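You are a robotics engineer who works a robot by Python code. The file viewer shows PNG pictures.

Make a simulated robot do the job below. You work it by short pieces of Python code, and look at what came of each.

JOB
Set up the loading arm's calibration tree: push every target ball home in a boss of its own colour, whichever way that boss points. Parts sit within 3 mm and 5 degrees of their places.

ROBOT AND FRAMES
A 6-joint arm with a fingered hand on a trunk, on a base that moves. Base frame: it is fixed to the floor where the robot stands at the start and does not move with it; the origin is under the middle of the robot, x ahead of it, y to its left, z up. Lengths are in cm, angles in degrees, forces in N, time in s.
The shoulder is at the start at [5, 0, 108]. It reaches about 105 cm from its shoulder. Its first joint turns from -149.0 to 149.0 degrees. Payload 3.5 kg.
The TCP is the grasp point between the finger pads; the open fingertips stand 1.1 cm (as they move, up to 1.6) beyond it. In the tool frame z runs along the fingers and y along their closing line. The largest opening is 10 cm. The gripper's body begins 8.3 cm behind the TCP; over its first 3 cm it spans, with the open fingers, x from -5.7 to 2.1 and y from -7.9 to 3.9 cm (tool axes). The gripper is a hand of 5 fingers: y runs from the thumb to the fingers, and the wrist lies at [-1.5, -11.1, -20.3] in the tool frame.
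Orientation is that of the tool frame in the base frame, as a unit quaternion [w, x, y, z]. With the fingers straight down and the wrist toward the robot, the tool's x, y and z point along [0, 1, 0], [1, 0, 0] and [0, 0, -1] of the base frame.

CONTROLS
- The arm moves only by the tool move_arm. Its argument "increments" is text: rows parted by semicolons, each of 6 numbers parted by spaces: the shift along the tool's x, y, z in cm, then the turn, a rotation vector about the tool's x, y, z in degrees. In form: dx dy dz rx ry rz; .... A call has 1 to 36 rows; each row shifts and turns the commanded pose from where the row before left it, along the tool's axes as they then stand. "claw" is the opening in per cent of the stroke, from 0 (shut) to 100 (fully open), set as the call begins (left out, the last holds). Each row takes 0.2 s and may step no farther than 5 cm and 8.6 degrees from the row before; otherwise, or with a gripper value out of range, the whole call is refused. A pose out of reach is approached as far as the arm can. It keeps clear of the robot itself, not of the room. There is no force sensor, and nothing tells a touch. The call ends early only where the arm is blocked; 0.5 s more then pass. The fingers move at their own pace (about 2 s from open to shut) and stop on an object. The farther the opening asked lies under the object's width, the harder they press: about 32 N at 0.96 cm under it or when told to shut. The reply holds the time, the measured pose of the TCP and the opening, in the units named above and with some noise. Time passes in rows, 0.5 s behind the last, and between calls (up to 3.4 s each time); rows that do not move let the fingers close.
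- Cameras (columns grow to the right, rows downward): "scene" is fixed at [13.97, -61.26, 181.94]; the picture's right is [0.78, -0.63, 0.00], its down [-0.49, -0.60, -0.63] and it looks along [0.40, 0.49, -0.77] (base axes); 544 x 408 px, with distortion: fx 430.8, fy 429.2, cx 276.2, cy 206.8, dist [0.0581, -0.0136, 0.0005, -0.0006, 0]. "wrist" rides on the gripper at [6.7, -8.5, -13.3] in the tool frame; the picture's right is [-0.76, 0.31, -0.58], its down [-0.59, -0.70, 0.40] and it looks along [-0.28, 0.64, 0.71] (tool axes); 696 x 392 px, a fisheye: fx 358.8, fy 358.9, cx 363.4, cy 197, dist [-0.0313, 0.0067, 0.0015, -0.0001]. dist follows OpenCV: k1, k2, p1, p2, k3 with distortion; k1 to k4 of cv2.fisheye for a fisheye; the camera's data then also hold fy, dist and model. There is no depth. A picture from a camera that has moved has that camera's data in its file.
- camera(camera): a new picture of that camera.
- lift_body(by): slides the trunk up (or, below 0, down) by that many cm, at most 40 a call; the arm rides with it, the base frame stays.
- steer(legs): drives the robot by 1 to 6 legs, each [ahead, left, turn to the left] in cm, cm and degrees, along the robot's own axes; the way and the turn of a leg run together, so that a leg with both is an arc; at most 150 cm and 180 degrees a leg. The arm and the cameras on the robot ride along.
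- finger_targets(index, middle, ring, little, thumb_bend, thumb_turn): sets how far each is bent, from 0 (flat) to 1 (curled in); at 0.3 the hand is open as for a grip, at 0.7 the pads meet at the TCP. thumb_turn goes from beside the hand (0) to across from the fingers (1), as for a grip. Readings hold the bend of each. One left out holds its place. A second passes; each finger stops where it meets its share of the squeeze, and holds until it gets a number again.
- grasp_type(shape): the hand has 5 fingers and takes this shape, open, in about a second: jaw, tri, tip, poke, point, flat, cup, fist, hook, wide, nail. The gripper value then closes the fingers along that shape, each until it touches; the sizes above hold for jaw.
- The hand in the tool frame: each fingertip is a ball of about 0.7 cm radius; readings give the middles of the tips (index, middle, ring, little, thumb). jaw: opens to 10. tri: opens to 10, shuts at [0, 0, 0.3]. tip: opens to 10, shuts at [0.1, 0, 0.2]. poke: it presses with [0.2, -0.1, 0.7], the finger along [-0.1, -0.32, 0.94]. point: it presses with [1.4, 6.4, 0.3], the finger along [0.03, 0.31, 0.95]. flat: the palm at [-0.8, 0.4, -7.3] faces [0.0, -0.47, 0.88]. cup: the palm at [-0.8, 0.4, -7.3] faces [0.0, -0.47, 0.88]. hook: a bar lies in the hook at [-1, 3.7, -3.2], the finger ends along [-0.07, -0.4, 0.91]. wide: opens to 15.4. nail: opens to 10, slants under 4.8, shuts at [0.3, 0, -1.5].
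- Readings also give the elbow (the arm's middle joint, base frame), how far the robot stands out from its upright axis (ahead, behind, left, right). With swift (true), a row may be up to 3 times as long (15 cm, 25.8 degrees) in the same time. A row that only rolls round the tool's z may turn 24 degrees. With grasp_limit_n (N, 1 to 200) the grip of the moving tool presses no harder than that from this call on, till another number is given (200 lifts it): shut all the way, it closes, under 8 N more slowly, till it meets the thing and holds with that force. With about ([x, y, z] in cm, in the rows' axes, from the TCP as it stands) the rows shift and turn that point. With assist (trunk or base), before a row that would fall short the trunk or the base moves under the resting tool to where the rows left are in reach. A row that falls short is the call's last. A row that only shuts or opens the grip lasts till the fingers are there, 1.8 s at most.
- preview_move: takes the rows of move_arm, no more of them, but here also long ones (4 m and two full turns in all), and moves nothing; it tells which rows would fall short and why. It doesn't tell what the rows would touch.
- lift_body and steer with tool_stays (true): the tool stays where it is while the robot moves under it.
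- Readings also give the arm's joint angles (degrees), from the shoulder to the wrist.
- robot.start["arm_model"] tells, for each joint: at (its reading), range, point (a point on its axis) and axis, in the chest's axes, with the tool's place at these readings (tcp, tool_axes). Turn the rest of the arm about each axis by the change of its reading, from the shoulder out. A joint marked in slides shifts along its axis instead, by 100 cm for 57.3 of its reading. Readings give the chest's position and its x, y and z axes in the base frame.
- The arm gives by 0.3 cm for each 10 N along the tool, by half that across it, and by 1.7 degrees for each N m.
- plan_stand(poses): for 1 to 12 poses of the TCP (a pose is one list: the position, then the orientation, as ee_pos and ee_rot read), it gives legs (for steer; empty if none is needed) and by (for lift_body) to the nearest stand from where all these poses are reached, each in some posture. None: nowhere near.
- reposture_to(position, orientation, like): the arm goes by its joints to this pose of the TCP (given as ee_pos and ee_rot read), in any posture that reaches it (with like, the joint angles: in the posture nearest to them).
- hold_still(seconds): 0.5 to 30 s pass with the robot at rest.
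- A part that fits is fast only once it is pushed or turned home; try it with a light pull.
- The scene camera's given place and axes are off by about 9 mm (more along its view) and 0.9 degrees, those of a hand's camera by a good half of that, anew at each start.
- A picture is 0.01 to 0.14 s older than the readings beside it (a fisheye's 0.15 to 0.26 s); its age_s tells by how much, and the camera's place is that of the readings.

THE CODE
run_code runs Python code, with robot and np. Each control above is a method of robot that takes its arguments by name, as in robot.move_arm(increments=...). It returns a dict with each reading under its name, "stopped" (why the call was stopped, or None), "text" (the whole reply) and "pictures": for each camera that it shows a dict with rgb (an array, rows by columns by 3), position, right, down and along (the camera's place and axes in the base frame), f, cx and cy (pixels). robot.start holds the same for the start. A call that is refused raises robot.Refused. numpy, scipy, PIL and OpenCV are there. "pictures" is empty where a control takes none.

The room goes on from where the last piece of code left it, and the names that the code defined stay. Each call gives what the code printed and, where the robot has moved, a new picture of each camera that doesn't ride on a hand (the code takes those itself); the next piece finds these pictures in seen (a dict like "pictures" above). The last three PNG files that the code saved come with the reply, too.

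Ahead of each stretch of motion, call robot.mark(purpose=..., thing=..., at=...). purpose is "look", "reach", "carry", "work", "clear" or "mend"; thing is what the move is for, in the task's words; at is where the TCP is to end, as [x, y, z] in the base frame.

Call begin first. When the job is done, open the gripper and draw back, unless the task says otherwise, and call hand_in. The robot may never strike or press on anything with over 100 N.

Request:
begin()

```text
The code runs in /workdir/runs/start0.
clock: 0.0
ee_pos: [38.58, 40.79, 124.68]
ee_rot: [0.001, 0.708, 0.707, 0.0]
finger_gap: 10.03
shape: jaw
bend: [0.3, 0.3, 0.3, 0.3, 0.3, 0.98]
fingertips: [[0.62, 5.56, -0.01], [-1.18, 5.69, 0.34], [-2.85, 5.7, 0.0], [-4.28, 5.34, -2.17], [0.06, -5.82, 0.32]]
joint angles: [-60.1, 129.4, 0.0, 5.9, -32.9, -105.9, 44.2]
elbow: [23.63, 32.47, 138.7]
trunk travel left (down, up): [-57.5, 13.5]
robot x, y, heading: [0.06, -0.13, -0.1]
stands out: [45.7, 31.0, 49.3, 31.0]
chest position: [0.03, 0.15, 107.92]
chest axes: [[1.0, 0.0, 0.0], [0.0, 1.0, -0.0016], [0.0, 0.0016, 1.0]]
at 0 s; pictures: scene
```

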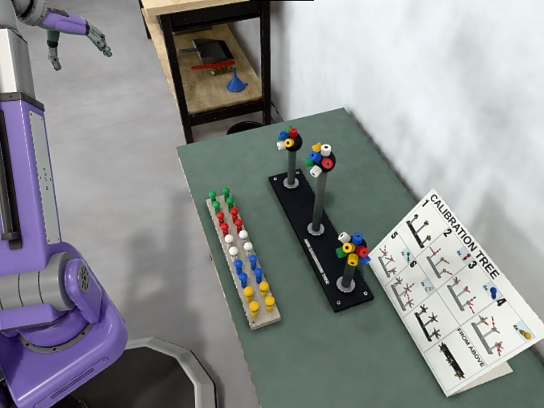

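```python
import numpy as np, cv2, json, os
from PIL import Image
print(os.getcwd())
print({k:v for k,v in robot.start.items() if k!='pictures'})
p=robot.start['pictures']
for k,v in p.items():
    print(k,{a:b for a,b in v.items() if a!='rgb'})
r=robot.camera(camera='scene')
print(r['text'])
im=r['pictures']['scene']['rgb']
Image.fromarray(im).resize((1632,1224),Image.LANCZOS).save('scene3.png')
r=robot.camera(camera='wrist')
print(r['text'])
print({a:b for a,b in r['pictures']['wrist'].items() if a!='rgb'})
Image.fromarray(r['pictures']['wrist']['rgb']).resize((1392,784),Image.LANCZOS).save('wrist.png')
```

```text
/workdir/runs/start0
{'stopped': None, 'text': 'clock: 0.0\nee_pos: [38.58, 40.79, 124.68]\nee_rot: [0.001, 0.708, 0.707, 0.0]\nfinger_gap: 10.03\nshape: jaw\nbend: [0.3, 0.3, 0.3, 0.3, 0.3, 0.98]\nfingertips: [[0.62, 5.56, -0.01], [-1.18, 5.69, 0.34], [-2.85, 5.7, 0.0], [-4.28, 5.34, -2.17], [0.06, -5.82, 0.32]]\njoint angles: [-60.1, 129.4, 0.0, 5.9, -32.9, -105.9, 44.2]\nelbow: [23.63, 32.47, 138.7]\ntrunk travel left (down, up): [-57.5, 13.5]\nrobot x, y, heading: [0.06, -0.13, -0.1]\nstands out: [45.7, 31.0, 49.3, 31.0]\nchest position: [0.03, 0.15, 107.92]\nchest axes: [[1.0, 0.0, 0.0], [0.0, 1.0, -0.0016], [0.0, 0.0016, 1.0]]', 'clock': 0.0, 'ee_pos': [38.58, 40.79, 124.68], 'ee_rot': [0.001, 0.708, 0.707, 0.0], 'finger_gap': 10.03, 'shape': 'jaw', 'bend': [0.3, 0.3, 0.3, 0.3, 0.3, 0.98], 'fingertips': [[0.62, 5.56, -0.01], [-1.18, 5.69, 0.34], [-2.85, 5.7, 0.0], [-4.28, 5.34, -2.17], [0.06, -5.82, 0.32]], 'joint angles': [-60.1, 129.4, 0.0, 5.9, -32.9, -105.9, 44.2], 'elbow': [23.63, 32.47, 138.7], 'trunk travel left (down, up)': [-57.5, 13.5], 'robot x, y, heading': [0.06, -0.13, -0.1], 'stands out': [45.7, 31.0, 49.3, 31.0], 'chest position': [0.03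, 0.15, 107.92], 'chest axes': [[1.0, 0.0, 0.0], [0.0, 1.0, -0.0016], [0.0, 0.0016, 1.0]], 'arm_model': {'at': [-60.13, 129.38, 0.0, 5.91, -32.85, -105.95, 44.22], 'range': [[-147.0, 147.0], [38.0, 138.0], [0.0, 0.0], [0.0, 19.0], [-164.0, 164.0], [-115.0, 115.0], [-172.0, 172.0]], 'point': [[5.0, -0.15, -12.97], [5.0, -0.17, 0.03], [18.85, 23.92, 22.91], [23.6, 32.16, 30.74], [23.6, 32.16, 30.74], [27.45, 38.86, 37.1], [31.36, 38.87, 31.91]], 'axis': [[0.0, 0.0016, -1.0], [0.8672, -0.498, -0.0008], [0.0, 0.0, 0.0], [0.3849, 0.6692, 0.6356], [0.3849, 0.6692, 0.6356], [0.5571, -0.7175, 0.4181], [0.6018, 0.0019, -0.7986]], 'slides': [False, False, False, True, False, False, False], 'tcp': [38.57, 40.4, 16.81], 'tool_axes': [[-0.0001, 1.0, 0.0023], [1.0, 0.0001, 0.0], [0.0, 0.0023, -1.0]]}}
scene {'position': array([ 13.97, -61.26, 181.94]), 'right': array([ 0.7767, -0.6299,  0.    ]), 'down': array([-0.4874, -0.6011, -0.6333]), 'along': array([ 0.3989,  0.4919, -0.7739]), 'f': 430.8, 'cx': 276.2, 'cy': 206.8, 'fy': 429.2, 'dist': array([ 0.0581, -0.0136,  0.0005, -0.0006,  0.    ]), 'model': 'radial', 'age_s': 0.024}
wrist {'position': array([ 30.08,  47.56, 137.88]), 'right': array([ 0.3064, -0.7572,  0.5768]), 'down': array([-0.7027, -0.5887, -0.3996]), 'along': array([ 0.6421, -0.283 , -0.7125]), 'f': 358.8, 'cx': 363.4, 'cy': 197.0, 'fy': 358.9, 'dist': array([-0.0313,  0.0067,  0.0015, -0.0001]), 'model': 'fisheye', 'age_s': 0.172}
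taken
taken
{'position': array([ 30.08,  47.56, 137.88]), 'right': array([ 0.3064, -0.7572,  0.5768]), 'down': array([-0.7027, -0.5887, -0.3996]), 'along': array([ 0.6421, -0.283 , -0.7125]), 'f': 358.8, 'cx': 363.4, 'cy': 197.0, 'fy': 358.9, 'dist': array([-0.0313,  0.0067,  0.0015, -0.0001]), 'model': 'fisheye', 'age_s': 0.172}
at 0 s; pictures: scene3.png, wrist.png
```

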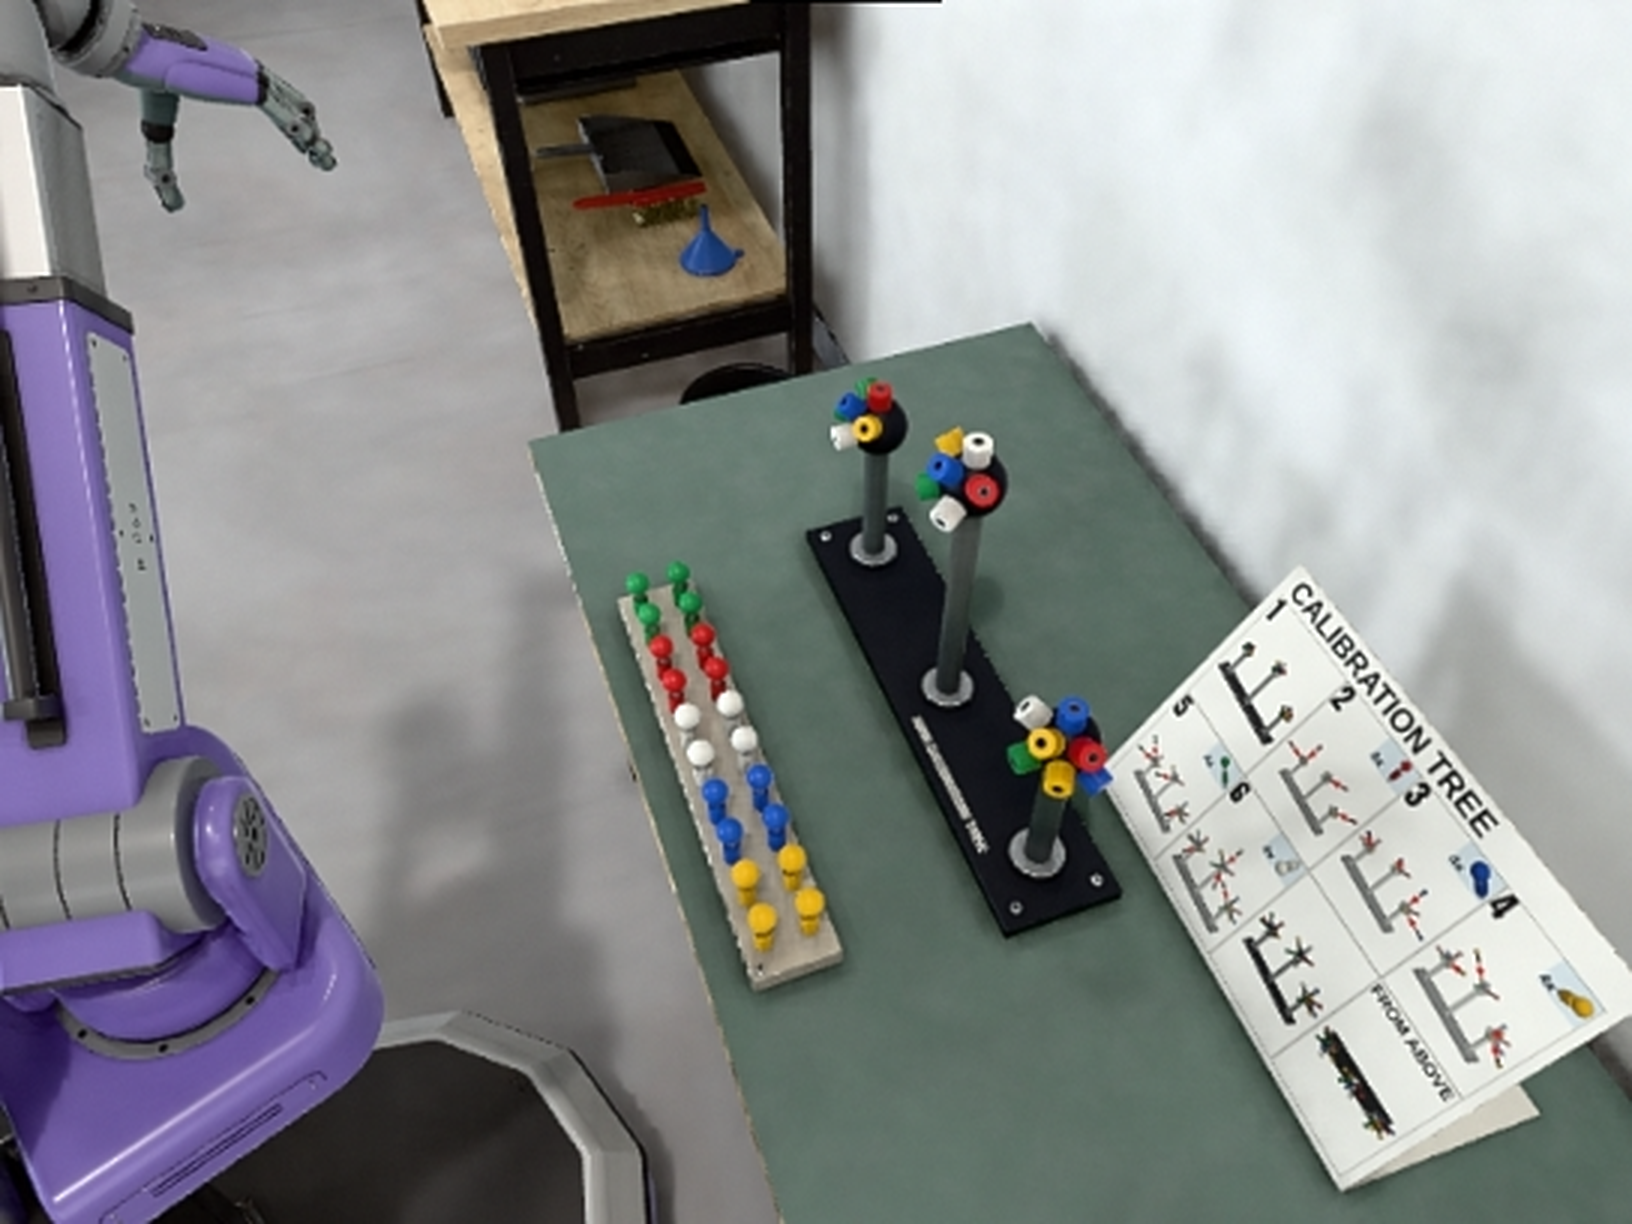

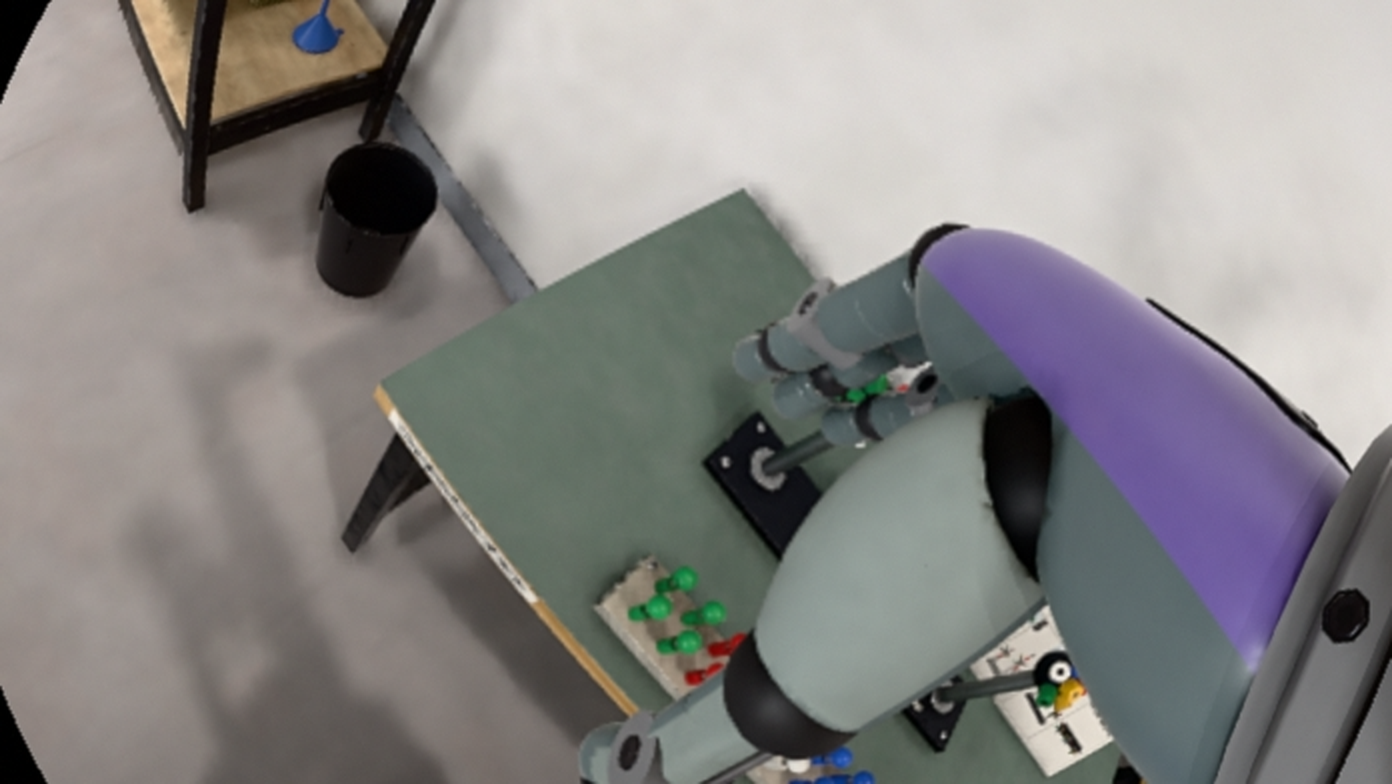

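```python
def avg(cam,n=8):
    ims=[];
    for i in range(n):
        r=robot.camera(camera=cam); p=r['pictures'][cam]; ims.append(p['rgb'].astype(np.float32))
    p=dict(p); p['rgb']=np.mean(ims,0); p['std']=np.std(ims,0).mean()
    return p
def crop(im,box,s,name=None):
    x0,y0,x1,y1=box
    a=np.clip(im[y0:y1,x0:x1],0,255).astype(np.uint8)
    a=cv2.resize(a,None,fx=s,fy=s,interpolation=cv2.INTER_CUBIC)
    if name: Image.fromarray(a).save(name)
    return a
S0=avg('scene',16); print(S0['std'])
crop(S0['rgb'],(360,180,544,408),6,'sheet.png')
crop(S0['rgb'],(260,115,390,320),6,'tree.png')
crop(S0['rgb'],(195,175,295,340),7,'rack.png')
W0=avg('wrist',8)
print(robot.camera(camera='scene').keys())
```

```text
0.75234884
dict_keys(['stopped', 'text', 'taken', 'pictures'])
at 0 s; pictures: sheet.png, tree.png, rack.png
```

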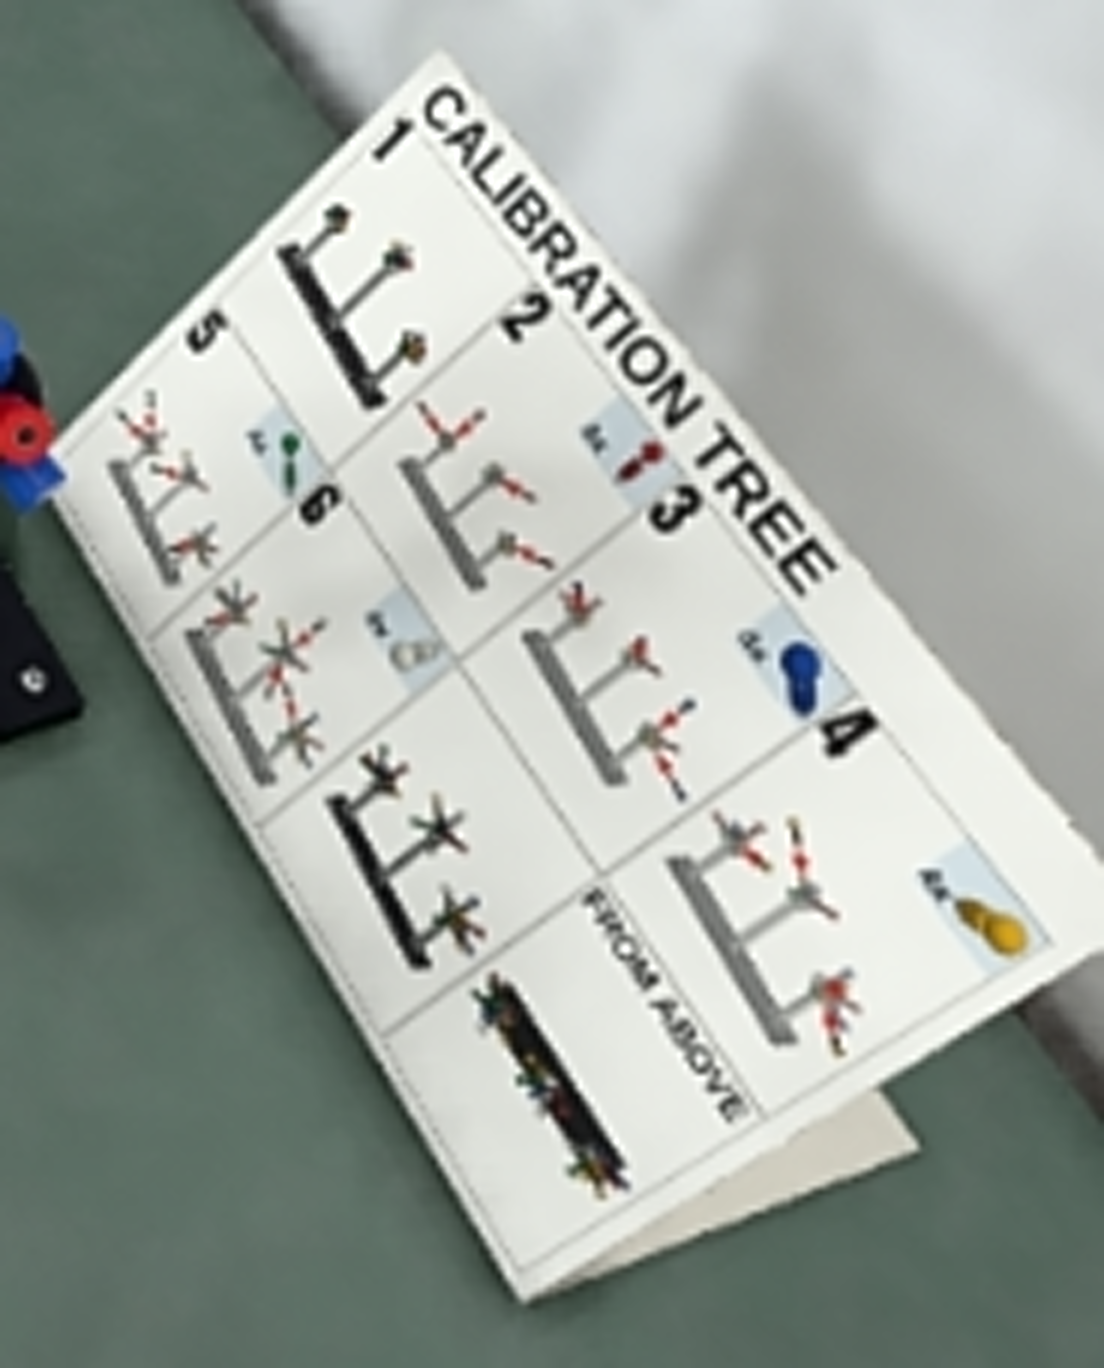

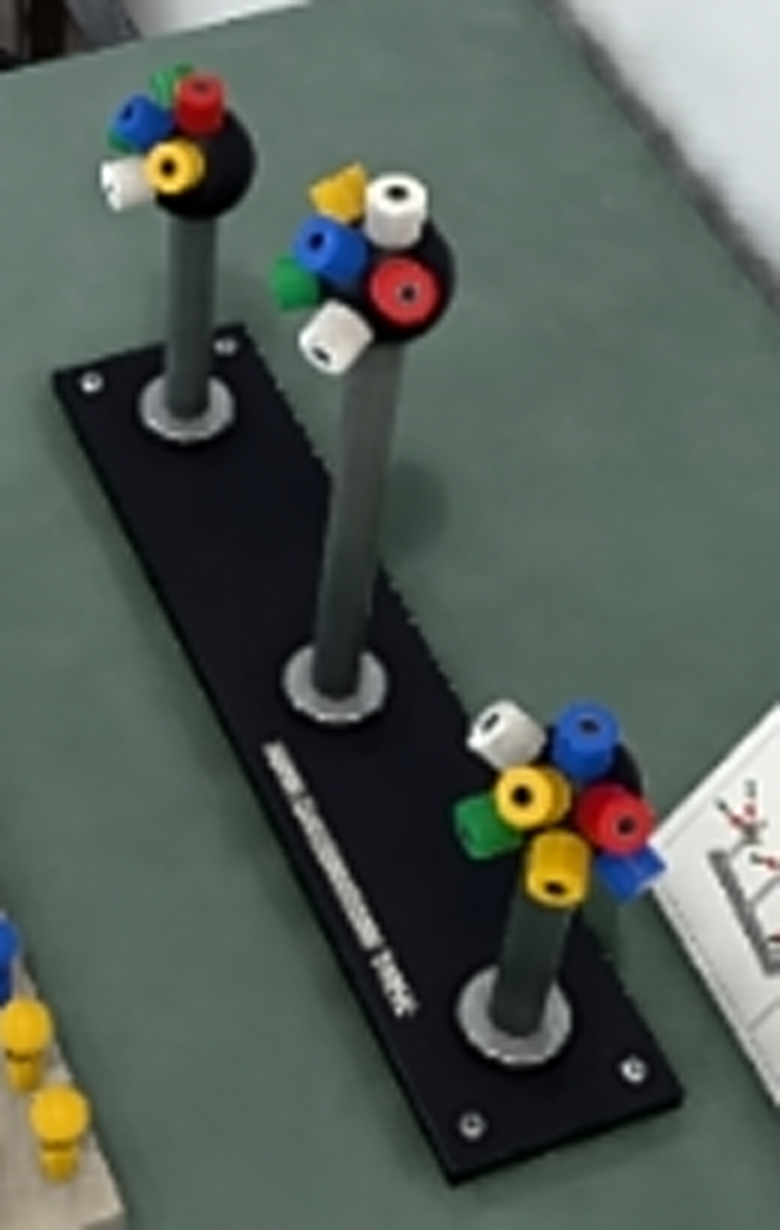

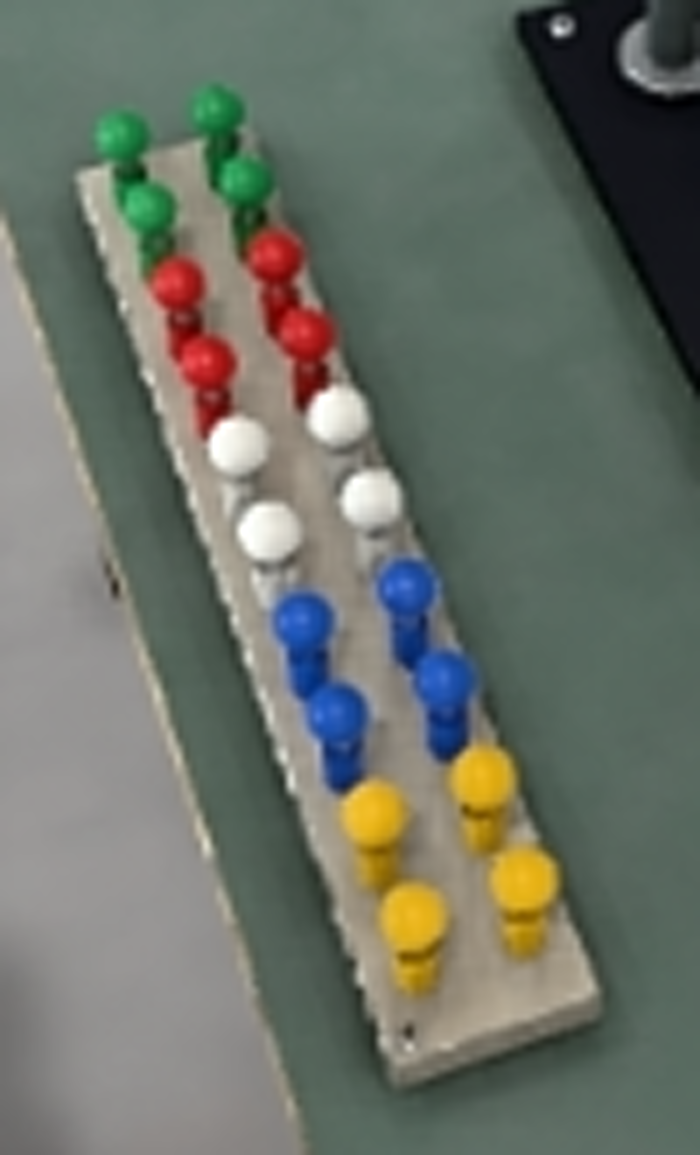

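```python
from scipy.spatial.transform import Rotation as Rot
from scipy.optimize import least_squares
np.set_printoptions(precision=2,suppress=True,linewidth=150)
def camR(p):
    M=np.array([p['right'],p['down'],p['along']]).T
    u,s,vt=np.linalg.svd(M); return u@vt
def proj_c(p,X):
    X=np.atleast_2d(X); d=p['dist']
    if p['model']=='fisheye':
        r=np.hypot(X[:,0],X[:,1]); th=np.arctan2(r,X[:,2]); t2=th*th
        td=th*(1+d[0]*t2+d[1]*t2**2+d[2]*t2**3+d[3]*t2**4); s=td/np.maximum(r,1e-9)
        x=X[:,0]*s;y=X[:,1]*s
    else:
        a=X[:,0]/X[:,2];b=X[:,1]/X[:,2];r2=a*a+b*b;k=1+d[0]*r2+d[1]*r2**2+d[4]*r2**3
        x=a*k+2*d[2]*a*b+d[3]*(r2+2*a*a); y=b*k+d[2]*(r2+2*b*b)+2*d[3]*a*b
    return np.stack([p['f']*x+p['cx'],p['fy']*y+p['cy']],1)
def proj(p,X):
    return proj_c(p,(np.atleast_2d(X)-p['position'])@camR(p))
def ray_c(p,uv):
    uv=np.atleast_2d(np.array(uv,float)); K=np.array([[p['f'],0,p['cx']],[0,p['fy'],p['cy']],[0,0,1]])
    if p['model']=='fisheye':
        x=(uv[:,0]-p['cx'])/p['f'];y=(uv[:,1]-p['cy'])/p['fy'];td=np.hypot(x,y);th=td.copy();d=p['dist']
        for i in range(10):
            t2=th*th; th=td/(1+d[0]*t2+d[1]*t2**2+d[2]*t2**3+d[3]*t2**4)
        s=np.sin(th)/np.maximum(td,1e-9); return np.stack([x*s,y*s,np.cos(th)],1)
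    n=cv2.undistortPoints(uv.reshape(-1,1,2),K,np.array(p['dist'])).reshape(-1,2)
    v=np.c_[n,np.ones(len(n))]; return v/np.linalg.norm(v,axis=1)[:,None]
def ray(p,uv): return ray_c(p,uv)@camR(p).T
def tri(obs):
    A=np.zeros((3,3));b=np.zeros(3)
    for p,uv in obs:
        d=ray(p,uv)[0];M=np.eye(3)-np.outer(d,d);A+=M;b+=M@p['position']
    X=np.linalg.solve(A,b)
    return X,[proj(p,X)[0]-uv for p,uv in obs]
def onz(p,uv,z):
    d=ray(p,uv); return p['position']+d*((z-p['position'][2])/d[:,2])[:,None]
def gcrop(im,box,s,name=None,step=10,pts=None):
    a=crop(im,box,s).copy(); x0,y0,x1,y1=box
    for x in range((x0//step+1)*step,x1,step):
        X=int((x-x0+.5)*s); cv2.line(a,(X,0),(X,8),(255,0,255),1); cv2.putText(a,str(x),(X-12,20),0,.4,(255,0,255),1)
    for y in range((y0//step+1)*step,y1,step):
        Y=int((y-y0+.5)*s); cv2.line(a,(0,Y),(8,Y),(255,0,255),1); cv2.putText(a,str(y),(10,Y+4),0,.4,(255,0,255),1)
    if pts is not None:
        for q in pts:
            cv2.drawMarker(a,(int((q[0]-x0+.5)*s),int((q[1]-y0+.5)*s)),(0,255,255),cv2.MARKER_CROSS,9,1)
    if name: Image.fromarray(a).save(name)
    return a
gcrop(W0['rgb'],(280,160,580,392),5,'w.png',step=20)
def u(box,s,x,y): return np.array([box[0]+x/s-.5,box[1]+y/s-.5])
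f3=lambda x,y:np.array([x/3-.5,y/3-.5]); f2=lambda x,y:np.array([x/2-.5,y/2-.5])
for n,a,b in [('tabNL',(529,442),(381,385)),('tabFL',(1031,322),(745,188)),('g1',(637,583),(658,607)),('g2',(678,572),(684,578)),('g3',(648,613),(689,641)),('g4',(689,602),(712,612)),('scr1',(825,537),(726,461)),('scr2',(893,518),(761,427)),('funnel',(707,258),(317,36)),('scr3',(1016,907),(943,735))]:
    print(n,*tri([(S0,f3(*a)),(W0,f2(*b))]))
```

```text
tabNL [61.32 55.8  71.2 ] [array([ 1.77, -1.97]), array([-2.54,  4.19])]
tabFL [126.01  33.12  72.09] [array([ 0.74, -2.23]), array([-1.25,  2.51])]
g1 [55.64 21.88 78.37] [array([ 1.68, -1.7 ]), array([-1.93,  3.36])]
g2 [59.9  20.49 78.35] [array([ 1.53, -1.7 ]), array([-1.81,  3.17])]
g3 [54.16 17.54 78.54] [array([ 1.75, -1.71]), array([-1.9 ,  3.33])]
g4 [58.33 16.22 78.39] [array([ 1.53, -1.64]), array([-1.71,  3.02])]
scr1 [78.73 18.7  73.  ] [array([ 1.49, -2.26]), array([-1.89,  3.43])]
scr2 [86.59 15.97 73.08] [array([ 1.15, -1.94]), array([-1.48,  2.72])]
funnel [135.56 126.94  28.3 ] [array([ 0.86, -3.27]), array([-1.69,  4.08])]
scr3 [ 62.69 -28.94  72.42] [array([ 0.97, -1.07]), array([-0.66,  1.23])]
at 0 s; pictures: w.png
```

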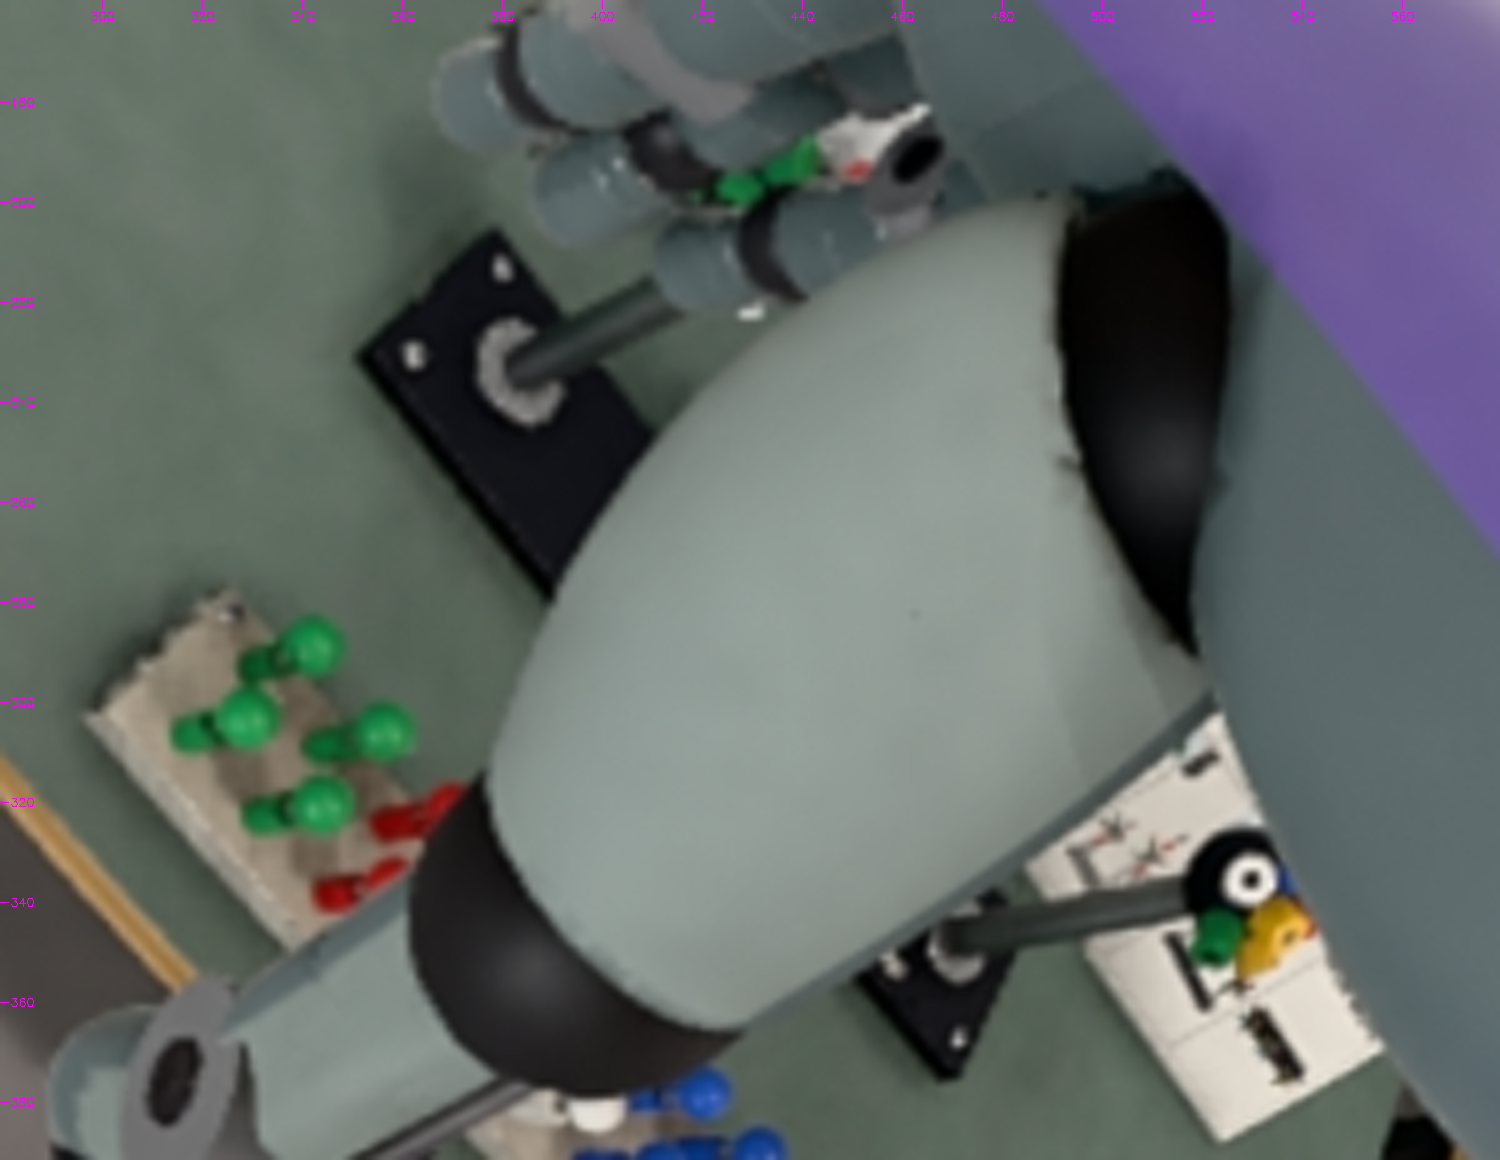

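```python
tb=lambda x,y:u((260,115),6,x,y)
rb=lambda x,y:u((195,175),7,x,y)
wb=lambda x,y:u((280,160),5,x,y)
rackpx={'g0n':(122,135),'g0f':(218,110),'g1n':(149,208),'g1f':(246,181),'r0n':(178,284),'r0f':(276,256),'r1n':(208,362),'r1f':(307,334),
'w0n':(238,445),'w0f':(338,414),'w1n':(270,531),'w1f':(371,497),'b0n':(304,620),'b0f':(407,586),'b1n':(338,713),'b1f':(444,679),'y0n':(375,812),'y0f':(483,776),'y1n':(413,915),'y1f':(523,879)}
for k,v in rackpx.items(): print(k,onz(S0,rb(*v),78.4)[0])
hub0={}
for n,c,b in [('A',(200,162),(188,405)),('B',(392,280),(335,682)),('C',(576,795),(515,1012))]:
    B=onz(S0,tb(*b),73.3)[0]; d=ray(S0,tb(*c))[0]
    t=np.dot(B[:2]-S0['position'][:2],d[:2])/np.dot(d[:2],d[:2]); H=S0['position']+t*d
    hub0[n]=H; print(n,B,H,t, 'cm/px6',t/431/6)
print(tri([(S0,tb(576,795)),(W0,wb(1240,880))]))
print(tri([(S0,tb(490,728)),(W0,wb(1251,880))]))
print(tri([(S0,tb(521,795)),(W0,wb(1288,935))]))
print(tri([(S0,tb(462,830)),(W0,wb(1212,944))]))
bpx={'Ar1':(202,88),'Ab':(130,113),'Ay':(168,167),'Aw':(108,190),'Ag1':(165,72),'Ag2':(115,135),
'Bw1':(397,192),'Bb':(316,241),'Br':(408,292),'Bw2':(321,354),'Bg':(278,285),'By':(330,180),
'Cw':(490,728),'Cb1':(589,725),'Cy1':(521,795),'Cr':(625,824),'Cg':(462,830),'Cy2':(555,887),'Cb2':(645,885)}
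dir0={}
for k,v in bpx.items():
    H=hub0[k[0]]; d=ray(S0,tb(*v))[0]; o=S0['position']-H; b=o@d; c=o@o-5.1**2; disc=b*b-c
    t=-b-np.sqrt(max(disc,0)); n=o+t*d; n/=np.linalg.norm(n); dir0[k]=n
    print(k,n,'el %.0f az(table) %.0f'%(np.degrees(np.arcsin(n[2])),(np.degrees(np.arctan2(n[1],n[0]))+18.8)%360-180),'perp %.2f'%np.sqrt(o@o-b*b))
```

```text
g0n [54.85 21.59 78.4 ]
g0f [59.1  20.11 78.4 ]
g1n [53.37 17.22 78.4 ]
g1f [57.63 15.8  78.4 ]
r0n [51.93 12.83 78.4 ]
r0f [56.16 11.42 78.4 ]
r1n [50.52  8.5  78.4 ]
r1f [54.68  7.06 78.4 ]
w0n [49.02  4.12 78.4 ]
w0f [53.2   2.78 78.4 ]
w1n [47.56 -0.24 78.4 ]
w1f [51.76 -1.49 78.4 ]
b0n [46.14 -4.57 78.4 ]
b0f [50.31 -5.89 78.4 ]
b1n [44.69 -8.87 78.4 ]
b1f [ 48.83 -10.27  78.4 ]
y0n [ 43.24 -13.24  78.4 ]
y0f [ 47.38 -14.63  78.4 ]
y1n [ 41.79 -17.57  78.4 ]
y1f [ 45.88 -19.    78.4 ]
A [80.78 13.18 73.3 ] [80.88 13.1  91.79] 134.65996539936413 cm/px6 0.05207268576928234
B [74.02 -6.66 73.3 ] [ 74.28  -6.95 102.76] 113.38613302058141 cm/px6 0.04384614579295492
C [ 67.51 -26.38  73.3 ] [ 67.66 -26.62  91.76] 110.52149739481239 cm/px6 0.042738398064505946
(array([ 68.15, -26.49,  91.78]), [array([ 1.01, -1.36]), array([-0.8 ,  1.48])])
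(array([ 66.16, -22.98,  94.59]), [array([ 1.09, -1.49]), array([-0.91,  1.69])])
(array([ 64.41, -26.39,  95.1 ]), [array([ 0.97, -1.29]), array([-0.76,  1.42])])
(array([ 63.64, -24.6 ,  91.58]), [array([ 1.72, -2.21]), array([-1.34,  2.53])])
Ar1 [-0.03 -0.02  1.  ] el 88 az(table) 53 perp 3.75
Ab [-0.59  0.4   0.7 ] el 44 az(table) -15 perp 4.38
Ay [-0.73 -0.35  0.59] el 36 az(table) 44 perp 1.66
Aw [-0.95  0.3  -0.04] el -2 az(table) 2 perp 4.94
Ag1 [-0.05  0.52  0.85] el 59 az(table) -66 perp 4.90
Ag2 [-0.76  0.43  0.49] el 29 az(table) -11 perp 4.58
Bw1 [-0.03  0.04  1.  ] el 87 az(table) -34 perp 3.78
Bb [-0.69  0.26  0.68] el 43 az(table) -2 perp 3.70
Br [-0.47 -0.62  0.63] el 39 az(table) 71 perp 0.87
Bw2 [-0.98 -0.19 -0.11] el -6 az(table) 30 perp 4.41
Bg [-0.87  0.49  0.11] el 6 az(table) -11 perp 4.92
By [-0.06  0.78  0.63] el 39 az(table) -66 perp 5.09
Cw [-0.44  0.66  0.62] el 38 az(table) -38 perp 4.49
Cb1 [-0.04  0.02  1.  ] el 88 az(table) -9 perp 2.98
Cy1 [-0.74  0.01  0.67] el 42 az(table) 18 perp 2.26
Cr [-0.3  -0.69  0.66] el 42 az(table) 86 perp 2.31
Cg [-0.93  0.37 -0.07] el -4 az(table) -3 perp 4.95
Cy2 [-0.83 -0.55  0.11] el 6 az(table) 53 perp 3.94
Cb2 [-0.23 -0.97  0.06] el 4 az(table) 95 perp 4.61
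at 0 s; pictures: none, as the robot has not moved
```

```python
import time
for i in range(3):
    r=robot.camera(camera='wrist'); p=r['pictures']['wrist']; print(p['position'].tolist(),p['along'].tolist(),p['age_s'],r['taken'] if i==0 else '')
AM=robot.start['arm_model']
q_at=np.array(AM['at']); AX=np.array(AM['axis'],float); PT=np.array(AM['point'],float); RNG=np.array(AM['range'])
for i in range(7):
    if np.linalg.norm(AX[i])>0: AX[i]/=np.linalg.norm(AX[i])
R_at=np.array(AM['tool_axes']).T; p_at=np.array(AM['tcp'])
def rv(v): return cv2.Rodrigues(np.array(v,float))[0]
def lg(R): return Rot.from_matrix(R).as_rotvec()
def fk(q):
    R=np.eye(3);t=np.zeros(3)
    for i in range(7):
        d=np.radians(q[i]-q_at[i])
        if i==2: continue
        if i==3: t=t+R@AX[i]*d*100
        else:
            Ri=rv(AX[i]*d); t=t+R@(PT[i]-Ri@PT[i]); R=R@Ri
    return R@p_at+t,R@R_at
# common points
def meet(i,j):
    A=np.c_[AX[i],-AX[j]]; s=np.linalg.lstsq(A,PT[j]-PT[i],rcond=None)[0]; return PT[i]+s[0]*AX[i],PT[j]+s[1]*AX[j]
print(meet(0,1),meet(4,5),meet(5,6),meet(4,6),meet(1,3))
Wc=meet(5,6)[0]; print('wrist in tool',R_at.T@(Wc-p_at),'roll axis',R_at.T@AX[6], 'pitch axis',R_at.T@AX[5])
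print(fk([0,90,0,0,0,0,0]))
print(os.cpu_count())
```

```text
[30.08, 47.56, 137.88] [0.6421, -0.283, -0.7125] 0.172 
[30.08, 47.56, 137.88] [0.6421, -0.283, -0.7125] 0.172 
[30.08, 47.56, 137.88] [0.6421, -0.283, -0.7125] 0.172 
(array([ 5.  , -0.17,  0.03]), array([ 5.  , -0.17,  0.03])) (array([27.45, 38.86, 37.1 ]), array([27.45, 38.86, 37.1 ])) (array([27.45, 38.86, 37.1 ]), array([27.45, 38.86, 37.1 ])) (array([27.45, 38.86, 37.1 ]), array([27.45, 38.86, 37.1 ])) (array([ 5.  , -0.17,  0.03]), array([ 5.  , -0.17,  0.03]))
wrist in tool [ -1.49 -11.12 -20.29] roll axis [0.  0.6 0.8] pitch axis [-0.72  0.56 -0.42]
(array([75.91,  1.33, -3.29]), array([[-0. ,  0.6,  0.8],
       [ 1. , -0. ,  0. ],
       [ 0. ,  0.8, -0.6]]))
2
at 0 s; pictures: none, as the robot has not moved
```

```python
w_t=R_at.T@(Wc-p_at); a_t=R_at.T@AX[6]
R0=fk([0,90,0,0,0,0,0])[1]; L0=np.linalg.norm(Wc-PT[1])-np.radians(q_at[3])*100
def Rx(a): c,s=np.cos(a),np.sin(a); return np.array([[1,0,0],[0,c,-s],[0,s,c]])
def Ry(a): c,s=np.cos(a),np.sin(a); return np.array([[c,0,s],[0,1,0],[-s,0,c]])
def Rz(a): c,s=np.cos(a),np.sin(a); return np.array([[c,-s,0],[s,c,0],[0,0,1]])
print(L0, fk([0,90,0,0,0,30,0])[1]@a_t, fk([0,90,0,0,90,30,0])[1]@a_t)
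def ik(p,R,S,head=0.):
    W=Rz(-head)@(p+R@w_t-S); L=np.linalg.norm(W); yaw=np.arctan2(W[1],W[0]); el=np.arcsin(W[2]/L)
    M=(Rz(yaw+head)@Ry(-el)).T@R@R0.T   # = Rx(q4) Ry(-q5) Rx(q6)
    b=np.arccos(np.clip(M[0,0],-1,1)); a=np.arctan2(M[1,0],-M[2,0]); c=np.arctan2(M[0,1],M[0,2])
    wrap=lambda x:(x+180)%360-180
    a,b,c=np.degrees([a,b,c]); base=[-np.degrees(yaw),90+np.degrees(el),0,np.degrees((L-L0)/100)]
    return np.array(base+[a,-b,c]),np.array(base+[wrap(a+180),b,wrap(c+180)])
def q2R(q): return Rot.from_quat([q[1],q[2],q[3],q[0]]).as_matrix()
def R2q(R): x=Rot.from_matrix(R).as_quat(); return [x[3],x[0],x[1],x[2]]
st=robot.start
print(ik(np.array(st['ee_pos']),q2R(st['ee_rot']),np.array([5,0,107.95])))
Rt=q2R(st['ee_rot']);pt=np.array(st['ee_pos'])
pts=[pt+Rt@np.array(x) for x in st['fingertips']+[list(w_t),[6.7,-8.5,-13.3]]]
print(proj(S0,np.array(pts)))
gcrop(S0['rgb'],(0,0,130,90),10,'hand.png',pts=proj(S0,np.array(pts)))
cp=np.array(st['fingertips']); gcrop(W0['rgb'],(0,0,696,392),2,'w.png',step=50,pts=proj(W0,cp@Rt.T+pt))
for n,px in [('cardBL',(1108,765)),('cardBR',(1343,1190)),('cardback',(1540,1113)),('tabN1',(529,442)),('tabN2',(783,1222)),('tabFL',(1031,322))]:
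    print(n,onz(S0,f3(*px),71.5))
```

```text
48.007726706996095 [ 0.87 -0.    0.5 ] [ 0.87 -0.5  -0.  ]
(array([ -60.31,  129.26,    0.  ,    6.  ,  -33.07, -105.97,   44.27]), array([ -60.31,  129.26,    0.  ,    6.  ,  146.93,  105.97, -135.73]))
[[107.24  42.96]
 [111.54  47.28]
 [114.3   48.94]
 [112.84  43.52]
 [ 62.76  61.24]
 [ -6.13 -24.76]
 [ 11.63  -6.51]]
cardBL [[ 80.89 -23.28  71.5 ]]
cardBR [[ 65.67 -62.75  71.5 ]]
cardback [[ 83.37 -69.02  71.5 ]]
tabN1 [[60.12 54.95 71.5 ]]
tabN2 [[ 29.17 -36.61  71.5 ]]
tabFL [[125.35  32.77  71.5 ]]
at 0 s; pictures: hand.png, w.png
```

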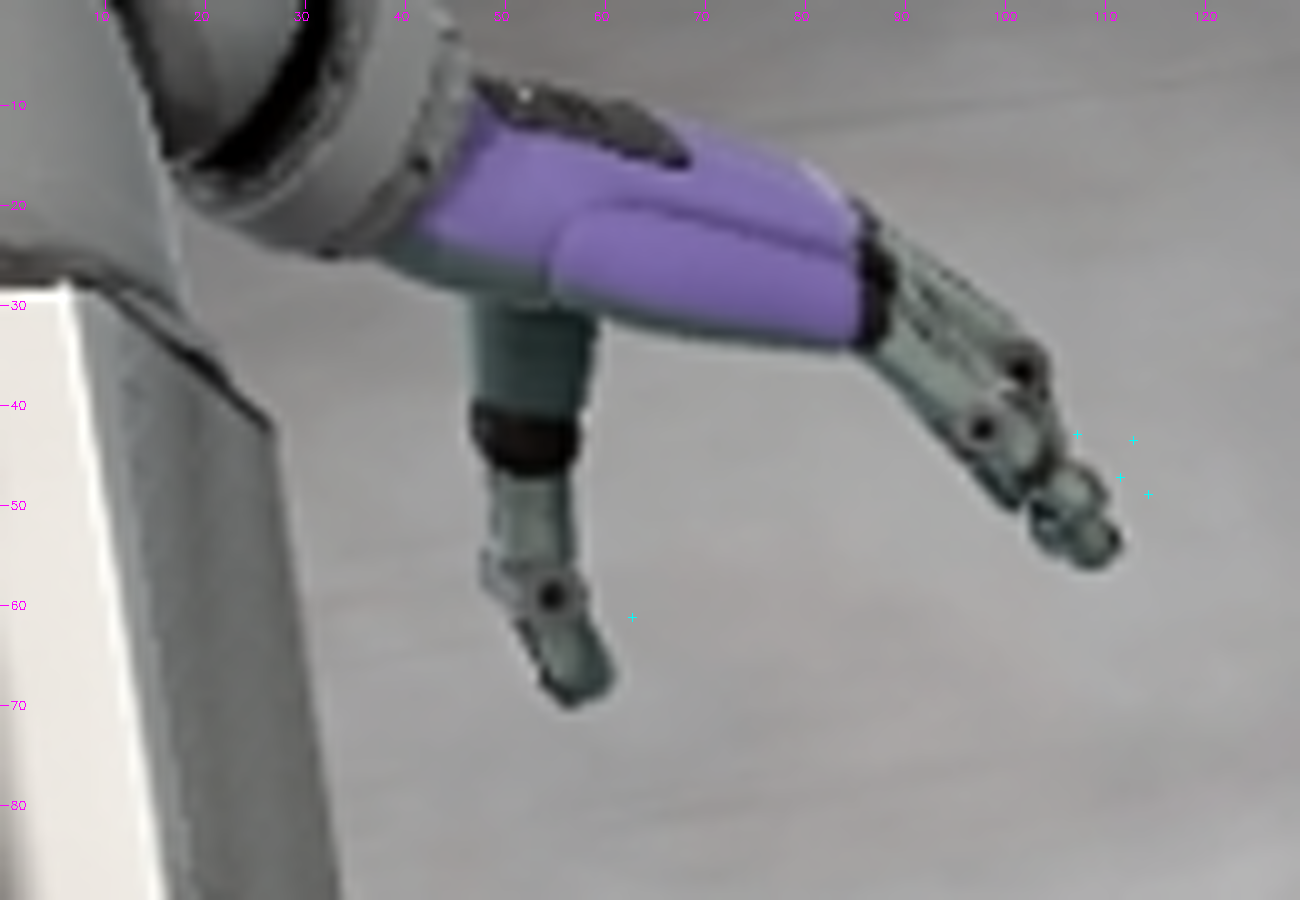

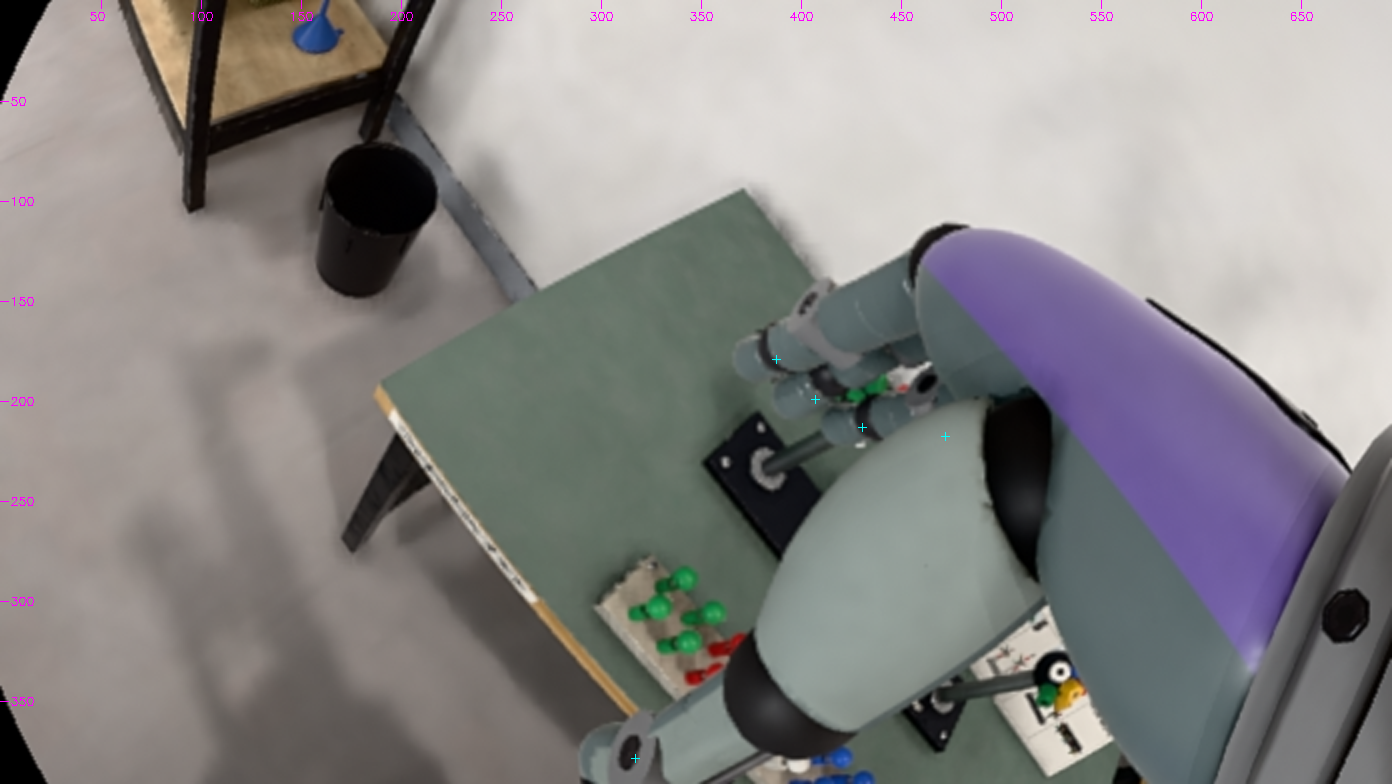

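```python
thT=np.radians(-18.5); RT=Rz(thT); OT=np.array([74.2,-6.9,0.])
toT=lambda p:(np.array(p)-OT)@RT
frT=lambda p:np.array(p)@RT.T+OT
def Rax(z,phi):
    # tool frame with given z; phi=0: tool y as near as possible to 'away from robot + down' 
    z=np.array(z,float);z/=np.linalg.norm(z)
    Rd=RT@np.array([[0,1,0],[1,0,0],[0,0,-1.]]).T
    ax=np.cross([0,0,-1.],z); s=np.linalg.norm(ax); an=np.arctan2(s,-z[2])
    return (rv(ax/s*an) if s>1e-9 else np.eye(3))@Rd@Rz(np.radians(phi))
def margin(q):
    return min((q[3]-0)*1.745*3,(19-q[3])*1.745*3,q[1]-38,138-q[1],115-abs(q[5]),abs(q[5])-8,164-abs(q[4]),172-abs(q[6]))
dirs=dict(dir0); dirs['Ar2']=RT@np.array([0,1,0.05]); dirs['Ag1']=RT@np.array([-0.1,.73,.68]); dirs['Ag2']=RT@np.array([-.65,.76,0])
phis=np.arange(-180,180,15)
def wrist_ok(p,R):
    W=p+R@w_t; C=p+R@np.array([6.7,-8.5,-13.3]); return W[2]>90 and C[2]>85
res=[]
for X in range(-95,-65,5):
  for Y in (-20,-10,0,10):
    for Z in (90,100,108,114,120):
        S=frT([X,Y,Z]); ms=[]
        for k,n in dirs.items():
            best=-99
            for ph in range(-90,91,30):
                R=Rax(-n,ph); m=99
                for dd in (9.3,17):
                    p=hub0[k[0]]+n*dd
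                    if not wrist_ok(p,R): m=-99;break
                    m=min(m,max(margin(q) for q in ik(p,R,S,thT)))
                best=max(best,m)
            ms.append(best)
        for k in ('g0f','y1n','w0n','y1f','g0n'):
            p=onz(S0,rb(*rackpx[k]),78.4)[0]
            ms.append(min(max(margin(q) for q in ik(p+[0,0,h],Rax([0,0,-1],ph),S,thT)) for ph in(-30,30) for h in (0,10)))
        res.append((min(ms),X,Y,Z,np.sort(ms)[:4],np.argmin(ms)))
res.sort(key=lambda r:-r[0])
for r in res[:12]: print(r)
print(toT([5,0,108]))
```

```text
(-99, -95, -20, 90, array([-99. , -99. , -99. , -79.8]), np.int64(3))
(-99, -95, -20, 100, array([-99.  , -99.  , -99.  , -73.59]), np.int64(3))
(-99, -95, -20, 108, array([-99.  , -99.  , -99.  , -69.91]), np.int64(3))
(-99, -95, -20, 114, array([-99.  , -99.  , -99.  , -68.14]), np.int64(3))
(-99, -95, -20, 120, array([-99.  , -99.  , -99.  , -67.41]), np.int64(3))
(-99, -95, -10, 90, array([-99.  , -99.  , -81.29, -62.13]), np.int64(3))
(-99, -95, -10, 100, array([-99.  , -99.  , -81.25, -56.93]), np.int64(3))
(-99, -95, -10, 108, array([-99.  , -99.  , -83.21, -59.43]), np.int64(3))
(-99, -95, -10, 114, array([-99.  , -99.  , -85.82, -62.07]), np.int64(3))
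(-99, -95, -10, 120, array([-99.  , -99.  , -89.38, -65.2 ]), np.int64(3))
(-99, -95, 0, 90, array([-99.  , -99.  , -72.23, -63.26]), np.int64(3))
(-99, -95, 0, 100, array([-99.  , -99.  , -72.65, -63.22]), np.int64(3))
[-67.81 -15.41 108.  ]
at 0 s; pictures: none, as the robot has not moved
```

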